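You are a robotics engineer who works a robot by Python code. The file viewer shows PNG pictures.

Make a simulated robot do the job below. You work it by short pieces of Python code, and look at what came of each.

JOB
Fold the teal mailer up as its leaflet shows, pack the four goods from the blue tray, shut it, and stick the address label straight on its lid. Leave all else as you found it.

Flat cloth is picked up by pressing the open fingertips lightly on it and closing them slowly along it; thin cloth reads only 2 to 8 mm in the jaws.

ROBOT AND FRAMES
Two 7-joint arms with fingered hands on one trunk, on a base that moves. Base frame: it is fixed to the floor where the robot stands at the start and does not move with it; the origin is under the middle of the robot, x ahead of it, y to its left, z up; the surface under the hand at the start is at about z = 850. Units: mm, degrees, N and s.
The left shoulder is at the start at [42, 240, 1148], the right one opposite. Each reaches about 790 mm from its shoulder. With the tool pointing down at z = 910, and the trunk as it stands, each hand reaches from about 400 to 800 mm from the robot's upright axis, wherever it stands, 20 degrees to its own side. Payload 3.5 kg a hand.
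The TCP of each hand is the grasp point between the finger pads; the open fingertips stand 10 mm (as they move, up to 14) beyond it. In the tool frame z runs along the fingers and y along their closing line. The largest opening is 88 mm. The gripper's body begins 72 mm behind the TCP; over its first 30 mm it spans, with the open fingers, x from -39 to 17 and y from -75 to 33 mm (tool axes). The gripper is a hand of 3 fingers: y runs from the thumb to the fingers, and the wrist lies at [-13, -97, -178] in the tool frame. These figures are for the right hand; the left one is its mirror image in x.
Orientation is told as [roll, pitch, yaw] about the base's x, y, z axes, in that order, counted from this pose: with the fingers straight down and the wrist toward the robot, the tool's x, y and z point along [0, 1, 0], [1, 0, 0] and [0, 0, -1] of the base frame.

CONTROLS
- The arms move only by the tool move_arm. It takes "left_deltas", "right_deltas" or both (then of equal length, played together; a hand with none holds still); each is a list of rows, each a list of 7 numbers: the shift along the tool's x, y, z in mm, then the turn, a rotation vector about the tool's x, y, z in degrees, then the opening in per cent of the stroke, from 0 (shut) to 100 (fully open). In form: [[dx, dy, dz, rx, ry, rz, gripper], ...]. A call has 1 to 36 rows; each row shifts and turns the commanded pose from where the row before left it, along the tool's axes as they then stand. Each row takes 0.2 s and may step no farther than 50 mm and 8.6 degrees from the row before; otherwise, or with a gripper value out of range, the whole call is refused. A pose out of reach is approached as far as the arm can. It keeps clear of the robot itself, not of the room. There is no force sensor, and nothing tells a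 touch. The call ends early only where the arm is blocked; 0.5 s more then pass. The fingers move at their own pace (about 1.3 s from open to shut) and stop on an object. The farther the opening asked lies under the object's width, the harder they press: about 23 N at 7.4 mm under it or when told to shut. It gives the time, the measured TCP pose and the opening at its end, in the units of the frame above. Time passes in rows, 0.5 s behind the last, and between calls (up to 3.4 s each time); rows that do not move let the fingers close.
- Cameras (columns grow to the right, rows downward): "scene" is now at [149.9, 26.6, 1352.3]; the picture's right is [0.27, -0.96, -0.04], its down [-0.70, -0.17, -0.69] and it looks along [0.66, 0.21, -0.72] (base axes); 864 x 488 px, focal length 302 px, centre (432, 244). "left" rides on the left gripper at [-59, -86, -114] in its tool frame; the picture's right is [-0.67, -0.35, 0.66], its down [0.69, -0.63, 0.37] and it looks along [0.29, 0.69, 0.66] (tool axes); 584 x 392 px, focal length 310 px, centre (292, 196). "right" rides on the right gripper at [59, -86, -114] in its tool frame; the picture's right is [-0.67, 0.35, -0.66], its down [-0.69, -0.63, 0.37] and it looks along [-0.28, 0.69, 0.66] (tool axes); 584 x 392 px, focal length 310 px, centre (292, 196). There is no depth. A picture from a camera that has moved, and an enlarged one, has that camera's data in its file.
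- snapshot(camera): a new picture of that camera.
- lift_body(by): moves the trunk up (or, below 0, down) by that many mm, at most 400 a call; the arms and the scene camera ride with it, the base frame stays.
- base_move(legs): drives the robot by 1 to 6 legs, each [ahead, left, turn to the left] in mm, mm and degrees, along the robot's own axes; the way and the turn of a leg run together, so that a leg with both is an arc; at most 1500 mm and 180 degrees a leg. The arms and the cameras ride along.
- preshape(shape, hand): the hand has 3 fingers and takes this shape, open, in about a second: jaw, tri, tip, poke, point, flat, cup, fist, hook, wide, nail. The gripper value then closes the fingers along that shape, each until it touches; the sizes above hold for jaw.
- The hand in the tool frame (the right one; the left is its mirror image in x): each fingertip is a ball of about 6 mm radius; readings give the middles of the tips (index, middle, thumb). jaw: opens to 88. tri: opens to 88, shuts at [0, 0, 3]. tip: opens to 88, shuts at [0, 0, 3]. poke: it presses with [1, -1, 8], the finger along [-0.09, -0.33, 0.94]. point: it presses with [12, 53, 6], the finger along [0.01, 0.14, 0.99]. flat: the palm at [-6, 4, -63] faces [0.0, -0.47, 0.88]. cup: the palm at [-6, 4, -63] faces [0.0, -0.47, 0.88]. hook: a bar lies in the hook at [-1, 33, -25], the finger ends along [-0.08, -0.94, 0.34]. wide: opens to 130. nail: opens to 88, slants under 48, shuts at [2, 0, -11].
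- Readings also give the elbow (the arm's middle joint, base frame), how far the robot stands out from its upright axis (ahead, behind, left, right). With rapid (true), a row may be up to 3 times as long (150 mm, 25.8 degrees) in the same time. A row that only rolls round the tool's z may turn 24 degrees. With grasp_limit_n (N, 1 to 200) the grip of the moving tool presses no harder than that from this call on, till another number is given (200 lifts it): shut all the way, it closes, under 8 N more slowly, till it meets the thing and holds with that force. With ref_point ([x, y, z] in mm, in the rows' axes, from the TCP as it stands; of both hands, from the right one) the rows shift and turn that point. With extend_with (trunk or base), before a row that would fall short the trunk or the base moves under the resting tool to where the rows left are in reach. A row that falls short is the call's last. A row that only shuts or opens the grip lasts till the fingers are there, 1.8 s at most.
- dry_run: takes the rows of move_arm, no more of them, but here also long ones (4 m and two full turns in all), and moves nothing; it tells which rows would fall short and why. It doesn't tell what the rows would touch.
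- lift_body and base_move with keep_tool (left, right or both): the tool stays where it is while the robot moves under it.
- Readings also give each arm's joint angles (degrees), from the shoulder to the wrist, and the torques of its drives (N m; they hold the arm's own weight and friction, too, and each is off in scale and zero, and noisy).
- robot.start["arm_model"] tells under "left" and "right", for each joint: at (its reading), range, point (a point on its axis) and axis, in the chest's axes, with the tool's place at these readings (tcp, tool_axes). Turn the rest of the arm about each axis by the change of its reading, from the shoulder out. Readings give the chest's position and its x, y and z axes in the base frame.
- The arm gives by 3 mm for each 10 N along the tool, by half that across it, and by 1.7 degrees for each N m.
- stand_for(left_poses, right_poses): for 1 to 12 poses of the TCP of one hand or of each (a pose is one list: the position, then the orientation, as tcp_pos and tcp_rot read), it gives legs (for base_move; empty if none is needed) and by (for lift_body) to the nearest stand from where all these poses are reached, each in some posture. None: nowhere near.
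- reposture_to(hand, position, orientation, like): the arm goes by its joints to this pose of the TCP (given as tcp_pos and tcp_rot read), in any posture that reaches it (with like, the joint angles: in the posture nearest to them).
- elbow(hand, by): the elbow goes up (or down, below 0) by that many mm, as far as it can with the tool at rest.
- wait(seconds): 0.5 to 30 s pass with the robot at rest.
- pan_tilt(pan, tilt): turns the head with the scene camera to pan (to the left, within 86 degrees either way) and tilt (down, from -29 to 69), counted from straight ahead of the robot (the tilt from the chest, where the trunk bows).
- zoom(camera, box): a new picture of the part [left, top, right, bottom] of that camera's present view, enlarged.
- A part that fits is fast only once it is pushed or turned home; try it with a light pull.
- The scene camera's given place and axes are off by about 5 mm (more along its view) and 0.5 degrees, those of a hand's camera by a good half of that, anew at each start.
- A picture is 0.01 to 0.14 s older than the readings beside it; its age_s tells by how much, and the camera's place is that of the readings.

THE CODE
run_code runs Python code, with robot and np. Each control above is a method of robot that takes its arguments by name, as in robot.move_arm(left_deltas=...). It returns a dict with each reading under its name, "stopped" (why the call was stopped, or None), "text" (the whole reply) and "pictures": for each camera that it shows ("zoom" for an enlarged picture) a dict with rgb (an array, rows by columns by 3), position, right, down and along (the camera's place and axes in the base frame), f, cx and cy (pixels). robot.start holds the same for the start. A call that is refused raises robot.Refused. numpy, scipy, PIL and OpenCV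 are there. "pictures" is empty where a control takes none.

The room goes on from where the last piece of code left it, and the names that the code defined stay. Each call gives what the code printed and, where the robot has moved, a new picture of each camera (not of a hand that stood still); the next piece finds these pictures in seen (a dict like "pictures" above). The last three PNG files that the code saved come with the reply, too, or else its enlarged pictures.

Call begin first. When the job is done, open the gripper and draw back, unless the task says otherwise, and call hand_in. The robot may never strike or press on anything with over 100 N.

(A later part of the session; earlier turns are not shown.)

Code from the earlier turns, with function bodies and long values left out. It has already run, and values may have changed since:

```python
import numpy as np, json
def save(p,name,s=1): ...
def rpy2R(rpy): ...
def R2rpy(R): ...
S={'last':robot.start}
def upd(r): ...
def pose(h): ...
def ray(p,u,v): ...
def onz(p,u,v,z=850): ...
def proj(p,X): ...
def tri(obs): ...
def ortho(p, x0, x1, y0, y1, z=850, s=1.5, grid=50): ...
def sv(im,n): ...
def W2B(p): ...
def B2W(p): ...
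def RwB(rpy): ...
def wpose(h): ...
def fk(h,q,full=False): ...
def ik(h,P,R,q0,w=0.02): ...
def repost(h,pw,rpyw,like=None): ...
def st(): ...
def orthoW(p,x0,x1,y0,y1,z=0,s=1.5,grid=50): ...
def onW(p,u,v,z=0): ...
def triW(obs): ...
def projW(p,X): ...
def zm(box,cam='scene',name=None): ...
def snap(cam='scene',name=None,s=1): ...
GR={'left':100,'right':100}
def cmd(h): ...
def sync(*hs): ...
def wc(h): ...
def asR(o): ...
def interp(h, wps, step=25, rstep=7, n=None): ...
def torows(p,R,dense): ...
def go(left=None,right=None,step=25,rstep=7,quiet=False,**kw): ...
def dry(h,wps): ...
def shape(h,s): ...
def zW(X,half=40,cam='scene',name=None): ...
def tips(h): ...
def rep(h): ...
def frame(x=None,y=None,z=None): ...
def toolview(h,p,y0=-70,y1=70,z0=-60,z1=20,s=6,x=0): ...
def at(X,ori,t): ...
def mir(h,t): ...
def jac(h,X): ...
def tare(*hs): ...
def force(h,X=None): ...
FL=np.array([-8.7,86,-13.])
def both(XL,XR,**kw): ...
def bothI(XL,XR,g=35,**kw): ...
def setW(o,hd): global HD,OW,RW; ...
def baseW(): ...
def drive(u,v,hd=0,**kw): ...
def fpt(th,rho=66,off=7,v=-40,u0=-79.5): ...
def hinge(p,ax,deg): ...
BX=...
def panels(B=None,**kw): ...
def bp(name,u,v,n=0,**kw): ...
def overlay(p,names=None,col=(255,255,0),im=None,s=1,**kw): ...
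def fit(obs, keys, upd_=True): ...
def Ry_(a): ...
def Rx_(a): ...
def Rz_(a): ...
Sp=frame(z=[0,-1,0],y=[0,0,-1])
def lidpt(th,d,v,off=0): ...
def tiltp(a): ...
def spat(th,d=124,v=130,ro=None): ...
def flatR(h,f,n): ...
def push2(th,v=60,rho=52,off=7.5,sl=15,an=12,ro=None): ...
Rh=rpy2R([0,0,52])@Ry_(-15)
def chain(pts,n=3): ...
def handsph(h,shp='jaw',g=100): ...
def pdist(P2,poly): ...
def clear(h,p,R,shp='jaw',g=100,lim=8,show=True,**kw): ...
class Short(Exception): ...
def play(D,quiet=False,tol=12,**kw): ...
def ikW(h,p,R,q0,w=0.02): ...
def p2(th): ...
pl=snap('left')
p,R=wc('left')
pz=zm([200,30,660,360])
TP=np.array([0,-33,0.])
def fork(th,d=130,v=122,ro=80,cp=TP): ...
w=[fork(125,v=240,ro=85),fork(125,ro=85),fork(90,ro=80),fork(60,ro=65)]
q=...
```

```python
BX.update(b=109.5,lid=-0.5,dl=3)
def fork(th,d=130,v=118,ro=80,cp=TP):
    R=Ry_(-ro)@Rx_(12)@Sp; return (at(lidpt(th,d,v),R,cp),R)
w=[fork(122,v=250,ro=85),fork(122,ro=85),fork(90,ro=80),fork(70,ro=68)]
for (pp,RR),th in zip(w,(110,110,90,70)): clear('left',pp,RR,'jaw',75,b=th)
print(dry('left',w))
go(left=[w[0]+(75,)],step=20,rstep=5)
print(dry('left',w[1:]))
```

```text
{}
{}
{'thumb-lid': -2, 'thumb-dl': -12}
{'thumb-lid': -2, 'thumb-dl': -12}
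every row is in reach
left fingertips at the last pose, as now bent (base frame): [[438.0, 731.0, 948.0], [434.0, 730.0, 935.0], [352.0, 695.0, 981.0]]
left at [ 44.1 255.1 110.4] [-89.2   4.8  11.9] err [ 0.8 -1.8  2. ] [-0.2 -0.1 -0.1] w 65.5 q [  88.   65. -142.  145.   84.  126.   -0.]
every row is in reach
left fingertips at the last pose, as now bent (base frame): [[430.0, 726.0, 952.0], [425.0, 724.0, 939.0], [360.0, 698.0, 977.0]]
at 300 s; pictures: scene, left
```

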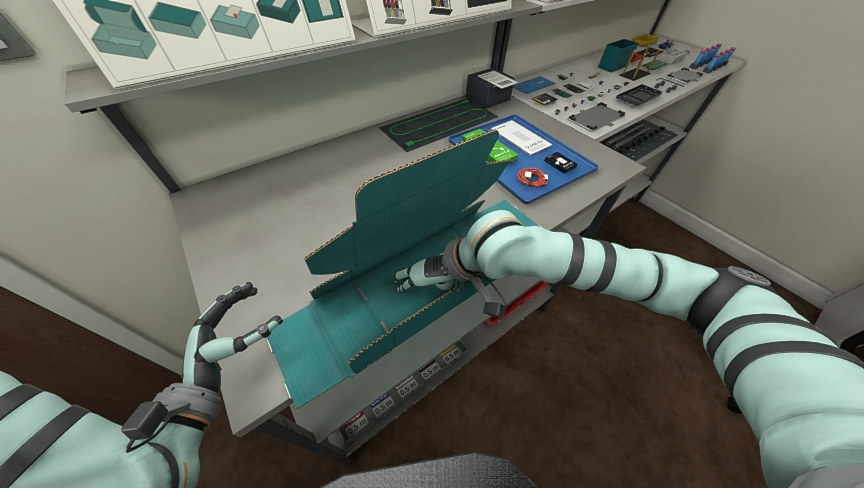

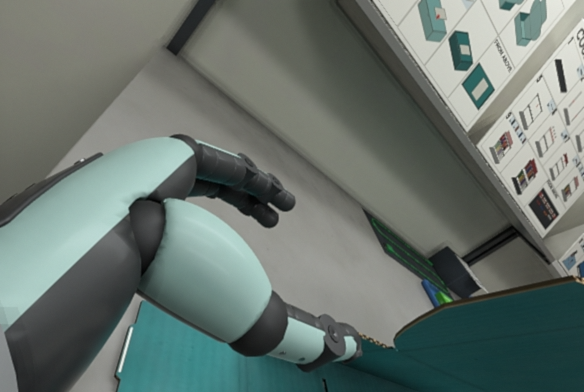

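```python
st();print(S['last']['left_joint torques'],S['last']['chest axes'],baseW(),force('right'))
def fork(th,d=130,v=135,ro=80,cp=TP):
    R=Ry_(-ro)@Rx_(20)@Sp; return (at(lidpt(th,d,v),R,cp),R)
w=[fork(122,v=240,ro=75),fork(122,ro=80),fork(90,ro=75),fork(70,ro=65)]
for q0 in ([12,33,-30,133,7,-41,140],[40,40,-50,130,30,-60,120],[0,20,-20,130,-30,40,170]):
  q=q0
  for (pp,RR),th in zip(w,(110,110,90,70)):
    q,e=ikW('left',pp,RR,q);print(q.round(0),round(e,1),B2W(fk('left',q,True)[2][3]).round(0),end=' ');clear('left',pp,RR,'jaw',75,b=th)
```

```text
left W [ 44.1 255.1 110.4] [-89.2   4.8  11.9] w 65.5 jaw q [  88.   65. -142.  145.   84.  126.   -0.] elb [ 81. 530. 308.]
right W [-20.4  14.2  10.9] [-15.5  -0.2  51.9] w 77.8 jaw q [ 54.  48. -54. 118.  75. -68.   8.] elb [-335. -221.  165.]
t 299.2 stopped None chest [-374.2  266.5  293.9]
[6.96, 1.8, 2.25, 3.87, -0.55, -0.04, -0.1] [[0.9435, -0.2979, -0.1449], [0.301, 0.9536, -0.0004], [0.1383, -0.0433, 0.9894]] (np.float64(-385.9143656286371), np.float64(274.9049677823905), -28.0) [-0.6  0.1 22.2]
[-23. -18.  -1. 144.  39. -49.  73.] 13.5 [-375.  426.   26.] {}
[-17. -23. -19. 135.   5. -40.  84.] 0.0 [-361.  386.   27.] {}
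[  3. -23.  -3. 131.  14. -59.  92.] 0.0 [-281.  352.   12.] {'thumb-dl': -3}
[ 16. -22.   8. 126.  20. -73. 100.] 0.0 [-232.  330.   15.] {'thumb-dl': -3}
[-23. -19.  -1. 144.  40. -49.  72.] 13.5 [-376.  423.   27.] {}
[-17. -23. -19. 135.   5. -40.  84.] 0.0 [-361.  386.   27.] {}
[  3. -23.  -3. 131.  14. -59.  92.] 0.0 [-281.  352.   12.] {'thumb-dl': -3}
[ 16. -22.   8. 126.  20. -73. 100.] 0.0 [-232.  330.   15.] {'thumb-dl': -3}
[-23. -17.  -2. 144.  38. -48.  75.] 13.5 [-373.  434.   24.] {}
[-17. -23. -19. 135.   5. -40.  84.] 0.0 [-361.  386.   27.] {}
[  3. -23.  -3. 131.  14. -59.  92.] 0.0 [-281.  352.   12.] {'thumb-dl': -3}
[ 16. -22.   8. 126.  20. -73. 100.] 0.0 [-232.  330.   15.] {'thumb-dl': -3}
at 300 s; pictures: none, as the robot has not moved
```

```python
for z,u in ((40,-24),(100,-40)): clear('right',np.array([u,15,z]),Rh,lim=15)
p,R=wc('left')
go(left=[(p+[40,60,80],Ry_(-60)@Sp)],step=20)
go(right=[([-21,15,25],None),([-24,15,40],None),([-40,15,100],None),([-110,-20,130],None)],step=15)
go(right=[([-150,-120,180],[0,0,30])],step=30)
drive(-570,0,0)
upd(robot.pan_tilt(pan=0,tilt=36)); st()
```

```text
{}
{'thumb-f': 15}
NOTE ['left hand out of reach, approached as far as the arm can: row 1 (row 1: joint 3, 4 at its end (1 is at the shoulder); short by 16.0 mm and 4.0 degrees)']
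left at [ 44.1 256.5 110.2] [-89.    5.3  11.9] err [-39.1 -60.4 -78.2] [  3.5 -24.5  11.4] w 65.5 q [  92.   62. -146.  145.   83.  130.    0.]
Traceback (most recent call last):
  File "code60", line 3, in <module>
    go(left=[(p+[40,60,80],Ry_(-60)@Sp)],step=20)
    ~~^^^^^^^^^^^^^^^^^^^^^^^^^^^^^^^^^^^^^^^^^^^
  File "code12", line 47, in go
    return play(D,quiet,**kw)
  File "code51", line 19, in play
    raise Short(str(r['stopped']))
Short: None
at 303 s; pictures: scene
```

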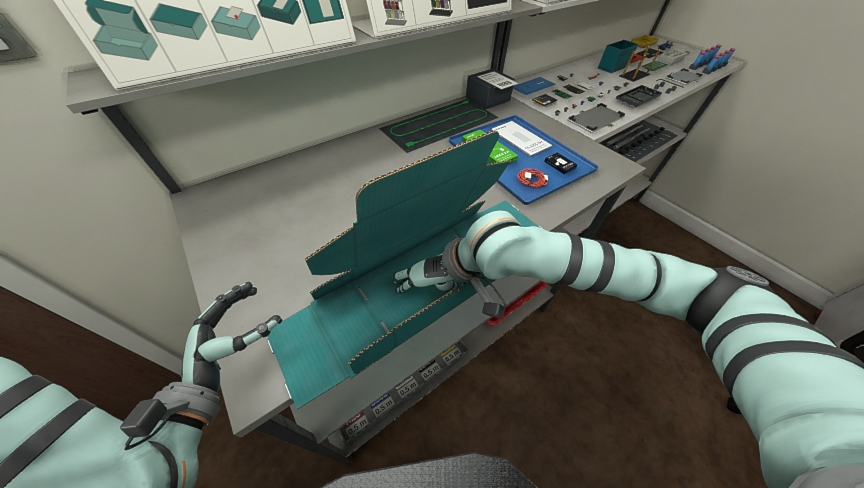

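```python
go(right=[([-21,15,25],None),([-24,15,40],None),([-40,15,105],None),([-110,-20,135],None)],step=15)
go(right=[([-130,-120,180],[0,0,30])],step=30)
r=upd(robot.lift_body(by=80));sync();st()
x,y,h=baseW()
drive(x-260,y,h)
st()
```

```text
right at [-113.3  -21.9  134.5] [-15.2   0.1  51.8] err [-3.3 -1.9 -0.5] [-0.2 -0.1 -0.2] w 86.7 q [ 59.  74. -42. 140.  98. -70.  14.]
right at [-132.9 -121.4  179.7] [ 0.1  0.  29.9] err [-2.9 -1.4 -0.3] [ 0.1  0.  -0.1] w 86.7 q [ 55.  92. -35. 127. 124. -67.  10.]
left W [ 45.4 258.  188.5] [-89.4   5.5  11.9] w 65.5 jaw q [  55.   76. -104.  141.   99.   93.    5.] elb [ 15. 631. 345.]
right W [-131.5 -120.   257.7] [-0.1 -0.4 29.9] w 86.7 jaw q [ 53.  85. -37. 122. 121. -70.  10.] elb [-484. -258.  402.]
t 311.4 stopped None chest [-396.3  277.9  382.7]
base [-646.9  275.6  -28.1] None
left W [-216.9  259.8  191.3] [-89.    5.4  11.8] w 65.5 jaw q [  55.   76. -104.  141.  100.   92.    5.] elb [-246.  635.  349.]
right W [-394.5 -116.8  261.3] [-0.2 -0.3 29.8] w 86.7 jaw q [ 53.  85. -37. 122. 121. -70.  11.] elb [-746. -255.  401.]
t 313.8 stopped None chest [-657.8  280.9  381.4]
at 314 s; pictures: scene, right, left
```

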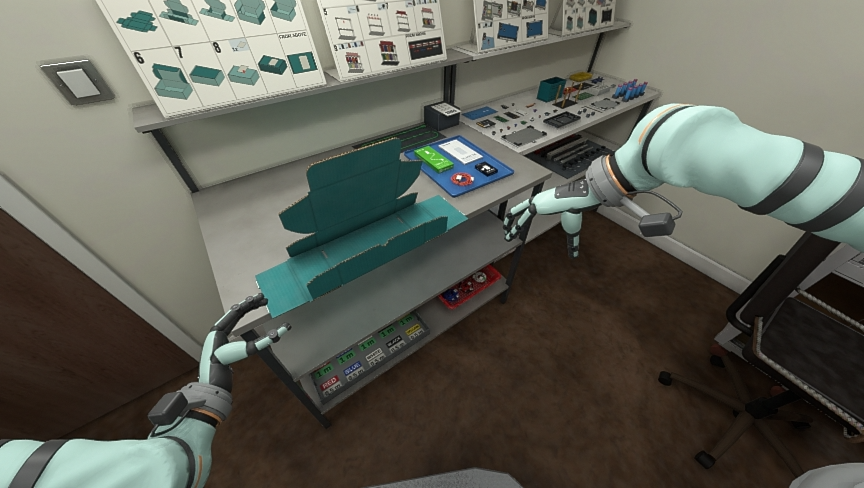

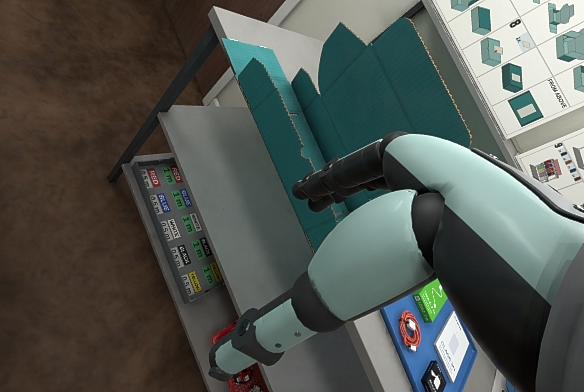

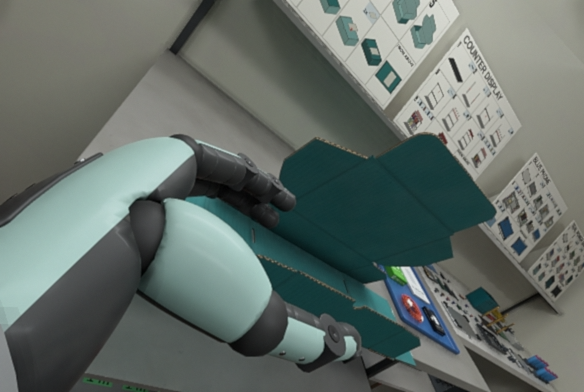

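```python
p=seen['scene']
for uv in ((665,378),(703,462),(722,362),(722,335)): print(onW(p,*uv,z=-830))
x,y,h=baseW()
T=np.array([x,y,0])+Rz_(h)@np.array([450,300,260.])
r=repost('left',T,[0,0,h-30],[45,70,-20,115,105,-95,45]);sync();st()
```

```text
[-767.  -982.5 -830. ]
[-1009.   -773.6  -830. ]
[ -892.8 -1282.4  -830. ]
[ -835.7 -1442.7  -830. ]
left W [-108.1  328.   260.8] [  0.    0.  -58.2] w 65.6 jaw q [ 35.  78. -14. 117. 108. -86.  37.] elb [-270.  662.  347.]
right W [-391.7 -117.6  260.1] [-0.1 -0.2 29.8] w 86.7 jaw q [ 53.  85. -37. 122. 121. -70.  11.] elb [-746. -255.  401.]
t 317.8 stopped None chest [-655.5  281.5  380.2]
at 318 s; pictures: scene, left
```

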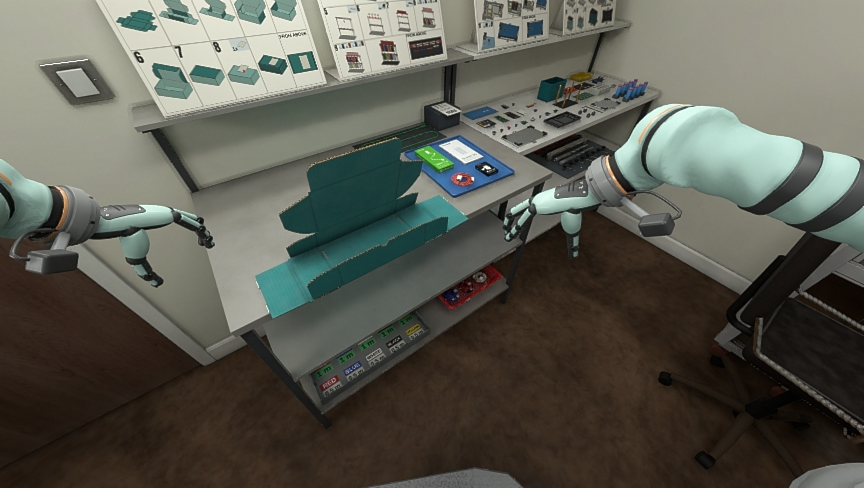

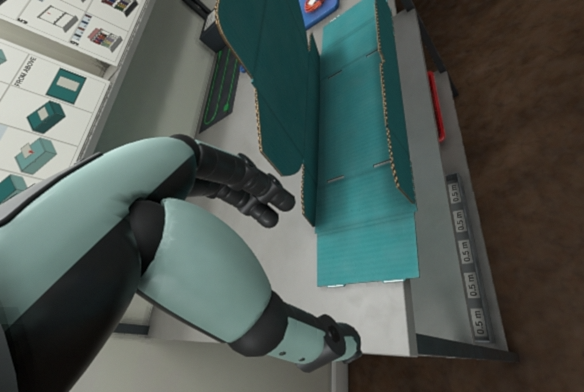

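```python
x,y,h=baseW()
r=upd(robot.base_move(legs=[[0,0,float(-h)]]));sync()
drive(-560,0,0)
r=upd(robot.lift_body(by=-80));sync()
upd(robot.pan_tilt(pan=0,tilt=36)); st()
pz=zm([250,120,620,370]); sv(overlay(pz,s=1.5),'a.png');pl=snap('left');sv(overlay(pl,s=2),'b.png')
```

```text
base [-555.7   -0.8    0.2] None
left W [-109.5  304.5  180.7] [  0.1   0.  -29.5] w 65.6 jaw q [ 41.  95. -24. 122. 109. -67.  33.] elb [-421.  530.  339.]
right W [-144.7 -220.   181.1] [-0.1 -0.1 58.2] w 86.7 jaw q [ 53.  90. -32. 127. 122. -68.  12.] elb [-387. -520.  331.]
t 324.9 stopped None chest [-544.4    2.9  300.8]
at 325 s; pictures: scene, right, left, a.png, b.png
```

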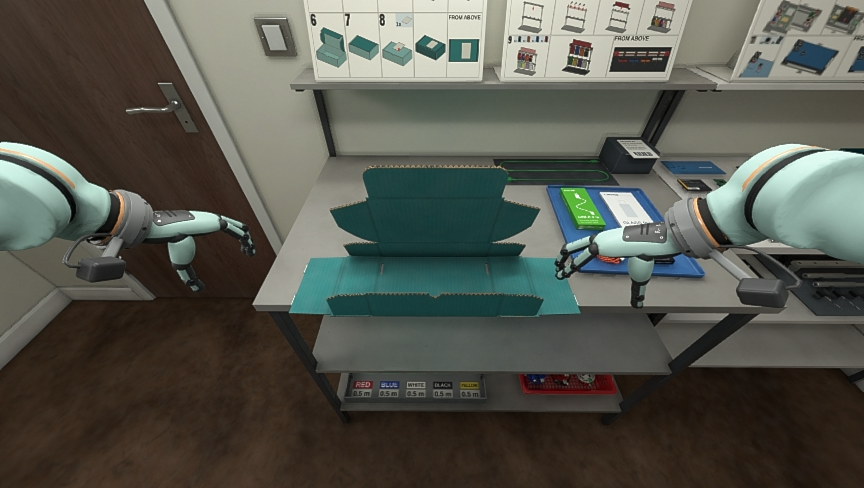

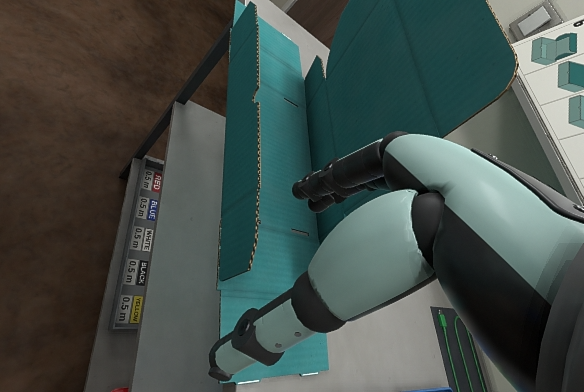

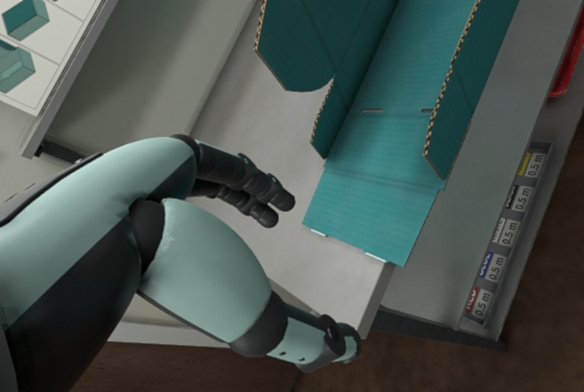

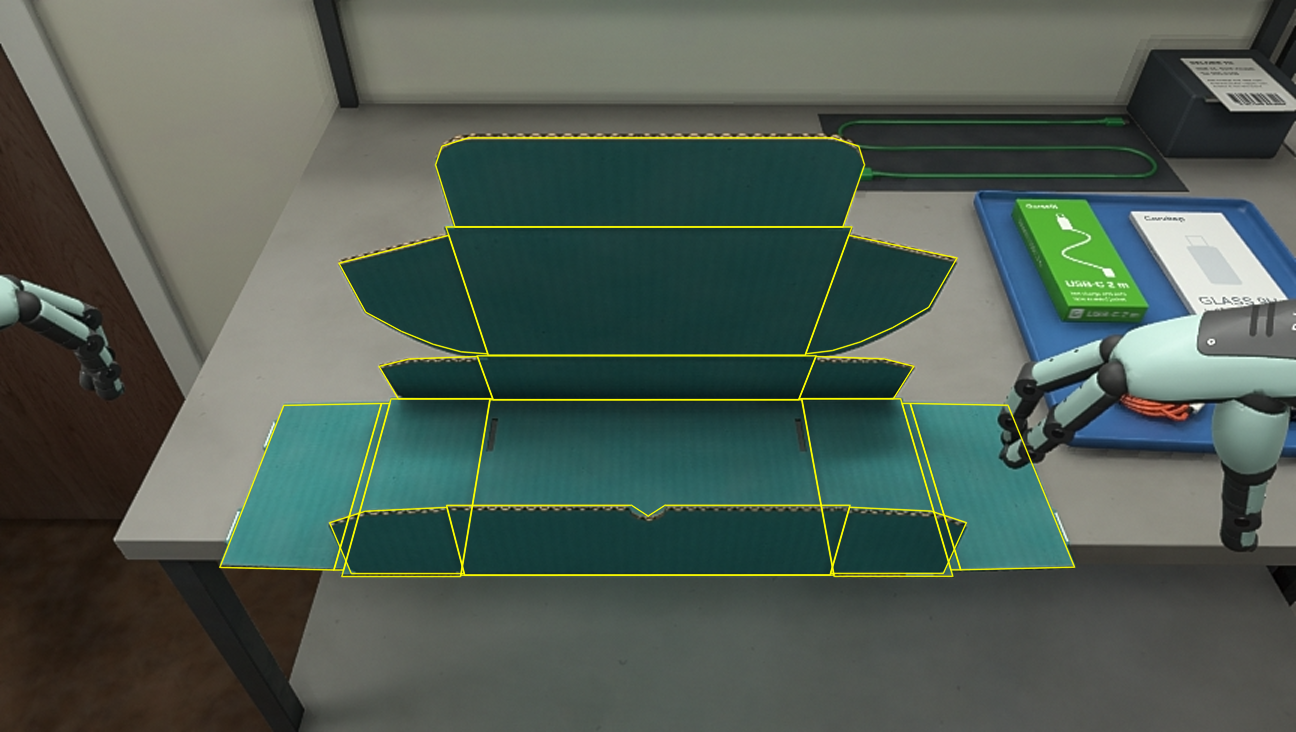

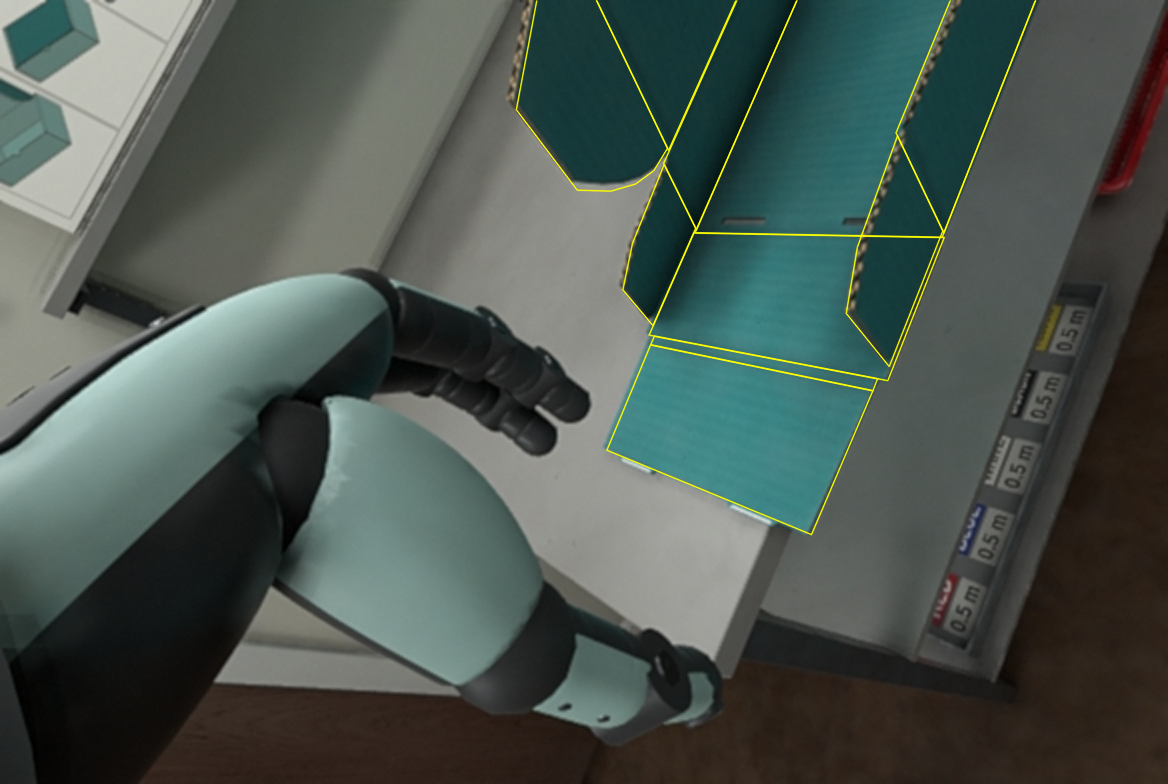

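```python
RhL=rpy2R([0,0,-52])@Ry_(15)
def pushback(th,d=115,v=-65,o=(0,-45,15)): return (lidpt(th,d,v,-10),o)
for th in (109,72): clear('right',*pushback(th),'jaw',0,b=th)
for z,u in ((11,-20),(100,-35)): clear('left',np.array([u,45,z]),RhL)
go(left=[([-110,100,140],RhL,100),([-35,45,110],None),([-22,45,40],None),([-20,45,25],None)],right=[([-100,-120,170],[0,-45,15],0)],step=25);tare('left')
go(left=[([-20,45,3],None)],step=5);print(force('left'))
go(right=[pushback(125)],step=25);tare('right')
go(right=[pushback(a) for a in np.arange(115,71,-3.5)],step=8);print(force('right'),force('left'))
pl=snap('left');pz=zm([250,100,620,370]); sv(overlay(pz,s=1.5,b=74,lid=-5),'a.png')
go(right=[pushback(a) for a in np.arange(80,116,7)],step=15)
pz=zm([250,100,620,370]); sv(overlay(pz,s=1.5,b=90,lid=0),'b.png')
```

```text
{'index-lid': -7, 'middle-lid': -7}
{'thumb-lid': 5, 'index-lid': 0, 'middle-lid': -4}
{'thumb-floor': 1, 'index-floor': -1, 'middle-floor': 2, 'thumb-TABLE': 3, 'index-TABLE': 1, 'middle-TABLE': 4}
{}
NOTE ['right hand out of reach, approached as far as the arm can: row 6 (row 6: joint 4 at its end (1 is at the shoulder); short by 9.0 mm and 5.0 degrees)']
left at [-107.2  167.   152.3] [  9.8  -0.7 -44.6] err [-87.2 122.  127.3] [-4.   3.4  7.4] w 87.9 q [ 61.  69. -40. 131.  91. -86.  50.]
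right at [-117.4 -164.6  175.6] [ -4.7 -26.8  34.7] err [-17.4 -44.6   5.6] [-11.2  15.   16.8] w 43.2 q [ 32.  70. -17. 144.  61. -68.  59.]
Traceback (most recent call last):
  File "code64", line 5, in <module>
    go(left=[([-110,100,140],RhL,100),([-35,45,110],None),([-22,45,40],None),([-20,45,25],None)],right=[([-100,-120,170],[0,-45,15],0)],step=25);tare('left')
    ~~^^^^^^^^^^^^^^^^^^^^^^^^^^^^^^^^^^^^^^^^^^^^^^^^^^^^^^^^^^^^^^^^^^^^^^^^^^^^^^^^^^^^^^^^^^^^^^^^^^^^^^^^^^^^^^^^^^^^^^^^^^^^^^^^^^^^^^^^^^
  File "code12", line 47, in go
    return play(D,quiet,**kw)
  File "code51", line 19, in play
    raise Short(str(r['stopped']))
Short: None
at 328 s; pictures: scene, right, left
```

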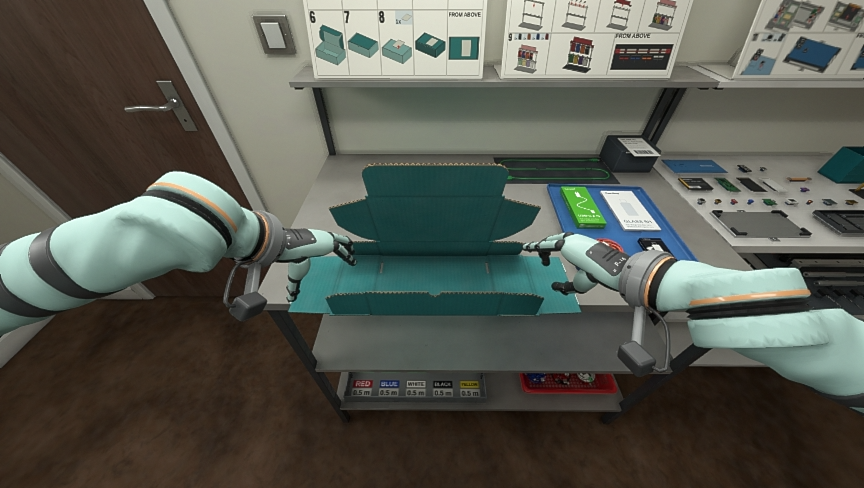

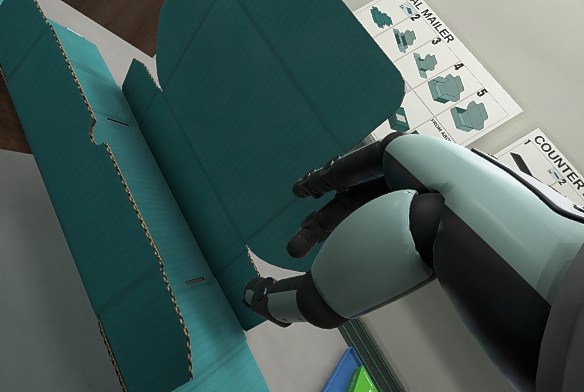

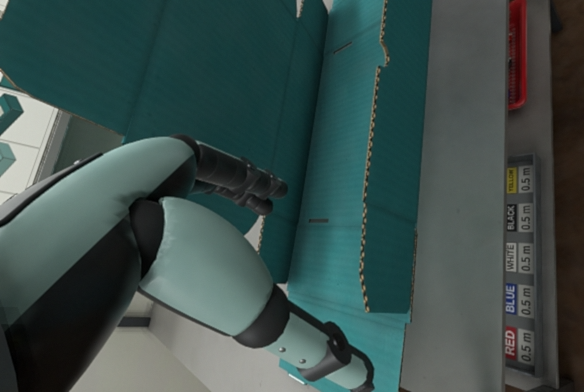

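```python
def precheck(D):
    n=max(len(v) for v in D.values())
    idx=list(range(n)) if n<=36 else sorted(set(np.linspace(0,n-1,36).round().astype(int)))
    a={h+'_deltas':torows(*wc(h),[D[h][min(i,len(D[h])-1)] for i in idx]) for h in D}
    t=robot.dry_run(**a)['text']
    if 'every row is in reach' not in t or 'short' in t: print(t); raise Short('dry')
def go(left=None,right=None,step=25,rstep=7,quiet=False,check=True,**kw):
    D={}
    if left: D['left']=interp('left',left,step,rstep)
    if right: D['right']=interp('right',right,step,rstep)
    if check and max(len(v) for v in D.values())>1: precheck(D)
    return play(D,quiet,**kw)
GR['right']=50
go(right=[([-100,-200,180],[0,0,25])],step=25)
shape('right','flat')
oP=[0,0,25]
def pushback(th,d=115,v=-65): return (at(lidpt(th,d,v,-8),oP,FL),oP)
for th in (109,72): clear('right',*pushback(th),'flat',0,b=th)
go(left=[([-110,100,140],RhL,100),([-35,45,110],None),([-22,45,40],None),([-20,45,25],None)],step=25);tare('left')
go(left=[([-20,45,3],None)],step=5);print(force('left'))
go(right=[pushback(125)],step=25);tare('right')
go(right=[pushback(a) for a in np.arange(115,71,-3.5)],step=8);print(force('right'),force('left'))
pz=zm([250,100,620,370]); sv(overlay(pz,s=1.5,b=74,lid=-5),'a.png')
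go(right=[pushback(a) for a in np.arange(80,116,7)],step=15)
pz=zm([250,100,620,370]); sv(overlay(pz,s=1.5,b=90,lid=0),'b.png')
```

```text
right at [-101.2 -198.3  178.4] [-0.1  0.4 25.4] err [-1.2  1.7 -1.6] [-0.3  0.3  0.4] w 43.7 q [ 58.  75. -32. 128.  99. -91.  67.]
{'middle-lid': 2}
{'middle-lid': 2}
left at [-19.7  44.9  24.6] [ 15.    0.3 -52.2] err [ 0.3 -0.1 -0.4] [ 0.2  0.2 -0.2] w 87.9 q [ 63.  38. -56. 101.  64. -77.  37.]
left at [-22.1  44.8   9.2] [ 15.3  -0.7 -52.1] err [-2.1 -0.2  6.2] [-0.4 -0.7 -0.1] w 83.1 q [ 61.  37. -57. 101.  60. -74.  36.]
[ 3.2 -1.6 12.6]
right at [-76.5 -93.5  76.9] [-0.3  0.3 25.3] err [-2.4 -0.  -0.7] [-0.4  0.1  0.3] w 0.0 q [ 59.  50. -48. 120.  74. -94.  77.]
right at [ 21.9 -90.7  96.9] [-0.1  0.3 25.4] err [-2.5  2.7 -3.4] [-0.2  0.2  0.4] w 0.0 q [ 67.  43. -46.  96.  78. -88.  59.]
[ 0.9  0.3 -2.2] [ 7.9 -5.6 14.4]
right at [-56.6 -92.3  87.8] [-0.1  0.1 25.3] err [ 0.9  1.1 -1. ] [-0.1  0.   0.3] w 0.0 q [ 61.  49. -47. 116.  76. -94.  74.]
at 346 s; pictures: scene, right, left, a.png, b.png
```

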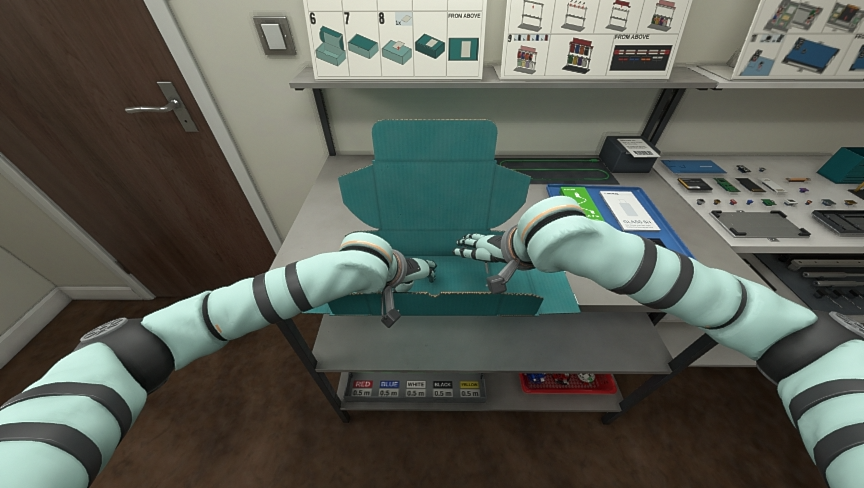

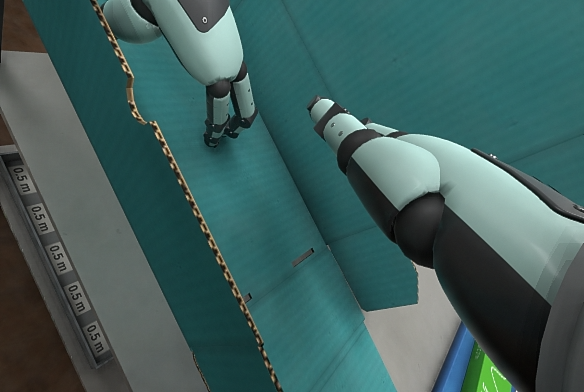

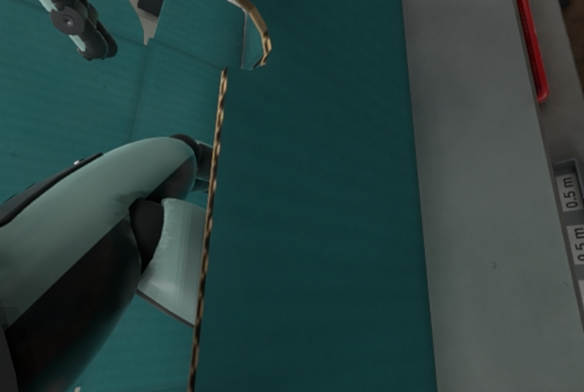

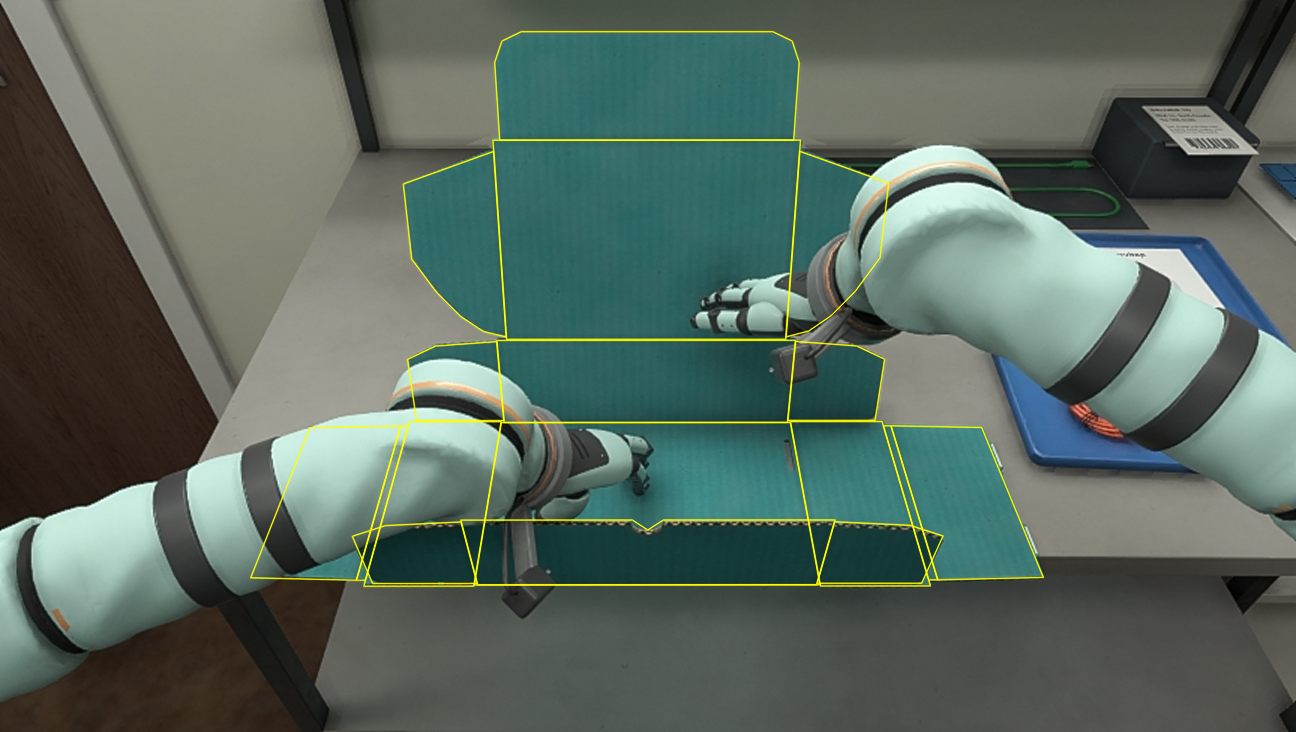

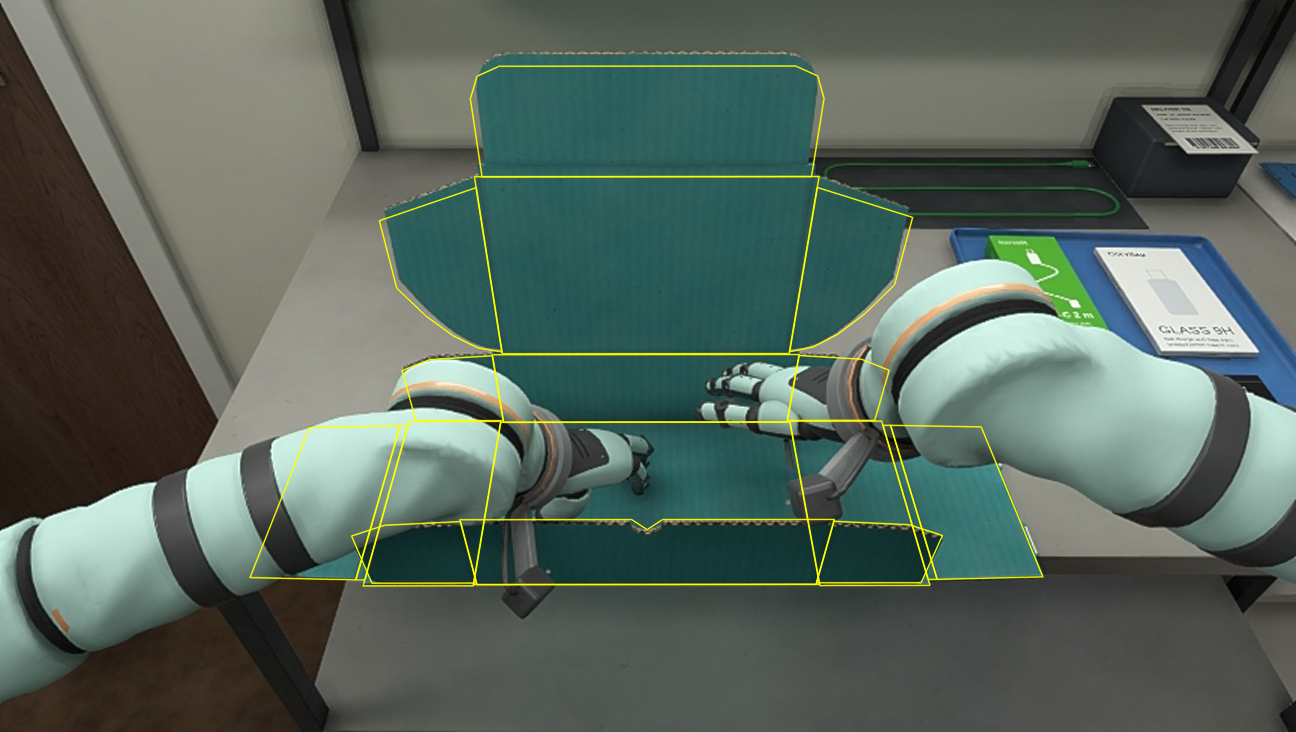

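```python
BX.update(b=88,lid=-3)
PT=np.array([12,54,0.])
def earpt(which,al,r=55,z=32,off=8):
    su=1 if which[1]=='b' else -1; sv_=1 if which[2]=='l' else -1
    a=np.radians(al);e=np.array([-su*np.sin(a),sv_*np.cos(a),0]);n=np.array([su*np.cos(a),sv_*np.sin(a),0])
    T=panels()['floor'][0]
    return T[:3,:3]@(np.array([su*80.5,sv_*121,z])+r*e+off*n)+T[:3,3]
def earpose(which,al,yaw=85,tilt=22,**k):
    h='left' if which[2]=='l' else 'right';o=[0,-tilt,yaw if h=='right' else -yaw]
    return (at(earpt(which,al,**k),o,mir(h,PT)),o)
for wh,yaw in (('ebr',90),('efr',80)):
    for al in (0,30,60,90,130):
        print(wh,al,end=' ');clear('right',*earpose(wh,al,yaw),'point',lim=12,**{wh:al,'ebr':al if wh=='ebr' else 88})
go(right=[([-40,-200,150],[0,0,50])],step=25)
shape('right','point')
p,o=earpose('ebr',-15,90)
go(right=[(p+[0,-50,80],o),(p+[0,-45,10],o),(p,o)],step=25);print(tips('right'))
```

```text
ebr 0 {'thumb-ebr': 5, 'index-ebr': 0}
ebr 30 {'index-ebr': 0}
ebr 60 {'index-ebr': 1}
ebr 90 {'index-ebr': 1}
ebr 130 {'index-ebr': 1}
efr 0 {'index-efr': 1}
efr 30 {'index-efr': 1}
efr 60 {'index-efr': 1}
efr 90 {'index-efr': 1}
efr 130 {'index-efr': 1}
right at [ -38.9 -198.1  149.6] [ 0.2 -0.2 50.1] err [ 1.1  1.9 -0.4] [0.3 0.  0.1] w 0.0 q [ 57.  65. -32. 106. 108. -84.  22.]
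right hand would fall short: row 7, 8, 10, 11 (row 7: the arm is stretched; short by 16.0 mm and 4.0 degrees; the last pose is in reach with the trunk moved by -200.0 mm; with extend_with the robot looks for a place from which the rows are in reach)
right fingertips at the last pose, as now bent (base frame): [[398.0, 414.0, 879.0], [430.0, 348.0, 900.0], [400.0, 382.0, 891.0]]
Traceback (most recent call last):
  File "code66", line 17, in <module>
    go(right=[(p+[0,-50,80],o),(p+[0,-45,10],o),(p,o)],step=25);print(tips('right'))
    ~~^^^^^^^^^^^^^^^^^^^^^^^^^^^^^^^^^^^^^^^^^^^^^^^^^^^^^^^^^
  File "code65", line 11, in go
    if check and max(len(v) for v in D.values())>1: precheck(D)
                                                    ~~~~~~~~^^^
  File "code65", line 6, in precheck
    if 'every row is in reach' not in t or 'short' in t: print(t); raise Short('dry')
                                                                   ^^^^^^^^^^^^^^^^^^
Short: dry
at 351 s; pictures: scene, right
```

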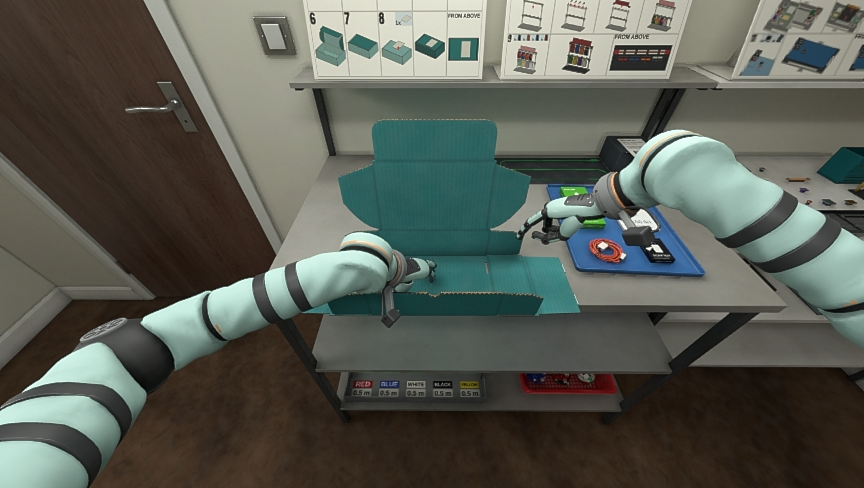

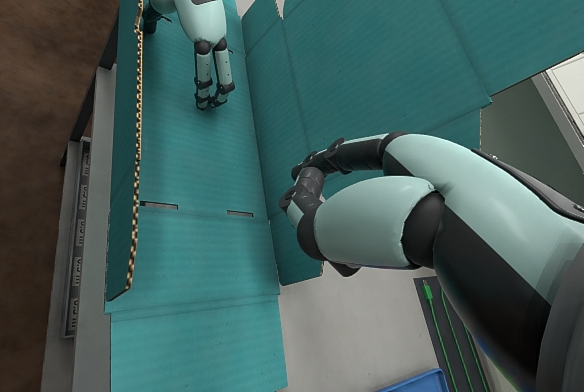

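```python
go(left=[([-20,45,25],None)],step=10,quiet=True)
drive(-475,0,0,keep_tool='both');st()
go(left=[([-20,45,25],RhL)],quiet=True);tare('left')
go(left=[([-20,45,2],None)],step=5);print(force('left'))
p,o=earpose('ebr',-15,90)
go(right=[([0,-280,140],[0,-10,70]),(p+[0,-50,80],o),(p+[0,-45,10],o),(p,o)],step=25);print(tips('right'))
```

```text
base [-476.4    7.9    0.3] None
left W [-20.9  45.1  25.6] [ 15.1   0.1 -52.2] w 87.5 jaw q [ 57.  40. -57. 120.  61. -89.  52.] elb [-174.  377.  158.]
right W [ -38.5 -197.7  147.3] [ 0.2 -0.1 49.9] w 80.8 point q [ 48.  75. -27. 126. 107. -79.  31.] elb [-270. -500.  260.]
t 357.1 stopped None chest [-461.2    2.8  298.3]
left at [-21.   45.4   8.5] [ 15.4  -0.9 -52.3] err [-1.   0.4  6.5] [-0.5 -0.9 -0.3] w 86.7 q [ 55.  40. -58. 119.  56. -86.  50.]
[ 2.2 -1.9 16.2]
right at [ 118.6 -221.5   14.2] [  0.1 -21.8  90.1] err [3.2 0.1 1.4] [-0.2  0.1  0.1] w 80.8 q [  61.   35.  -20.   36.  138. -110.  -58.]
[[ 107.1 -173.6   34. ]
 [ 126.4 -244.5   56.1]
 [ 103.2 -206.4   45.5]]
at 363 s; pictures: scene, right, left
```

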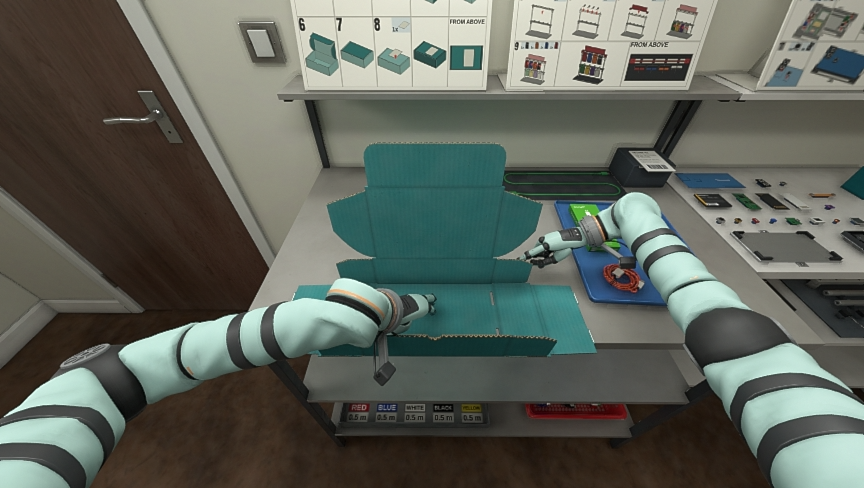

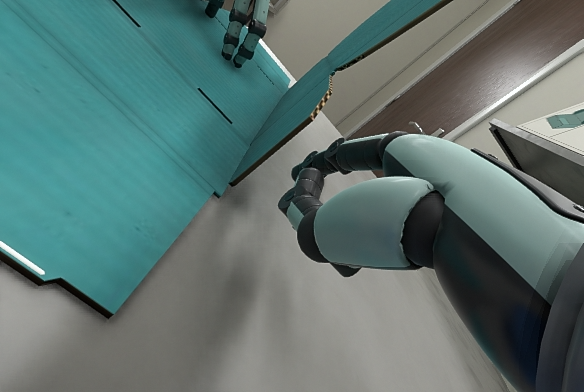

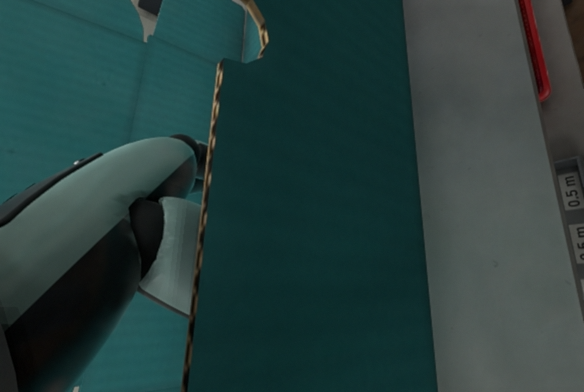

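```python
def view(name='a.png',box=[230,130,650,390],s=1.5,**kw):
    pz=zm(box); sv(overlay(pz,s=s,**kw),name); return pz
tare('right')
go(right=[earpose('ebr',a,90) for a in np.arange(-5,61,8)],step=10);print(force('right',tips('right')[0]))
view('a.png',ebr=59)
go(right=[earpose('ebr',a,90) for a in np.arange(64,121,8)],step=10);print(force('right',tips('right')[0]))
view('b.png',ebr=120)
go(right=[earpose('ebr',a,90) for a in np.arange(110,49,-12)],step=14)
view('c.png',ebr=85);
```

```text
right at [  50.6 -210.2   14.4] [  0.2 -22.2  89.2] err [ 0.3 -4.1  1.6] [ 0.2  0.2 -0.7] w 80.8 q [  43.   42.  -18.   70.  136. -100.  -47.]
[ 8.6 -5.1 -0.4]
right at [  41.2 -157.4   19.2] [  0.2 -23.6  89.9] err [-0.2 -7.1  6.4] [ 1.6  0.2 -0. ] w 0.0 q [ 43.  40. -21.  77. 132. -93. -44.]
[  2.4 -16.1  12.8]
right at [  58.4 -212.9   13.6] [ -0.2 -21.9  90.2] err [ 2.1 -0.5  0.8] [-0.1 -0.2  0.1] w 0.0 q [  45.   43.  -20.   67.  138. -100.  -50.]
at 372 s; pictures: scene, right, left, a.png, b.png, c.png
```

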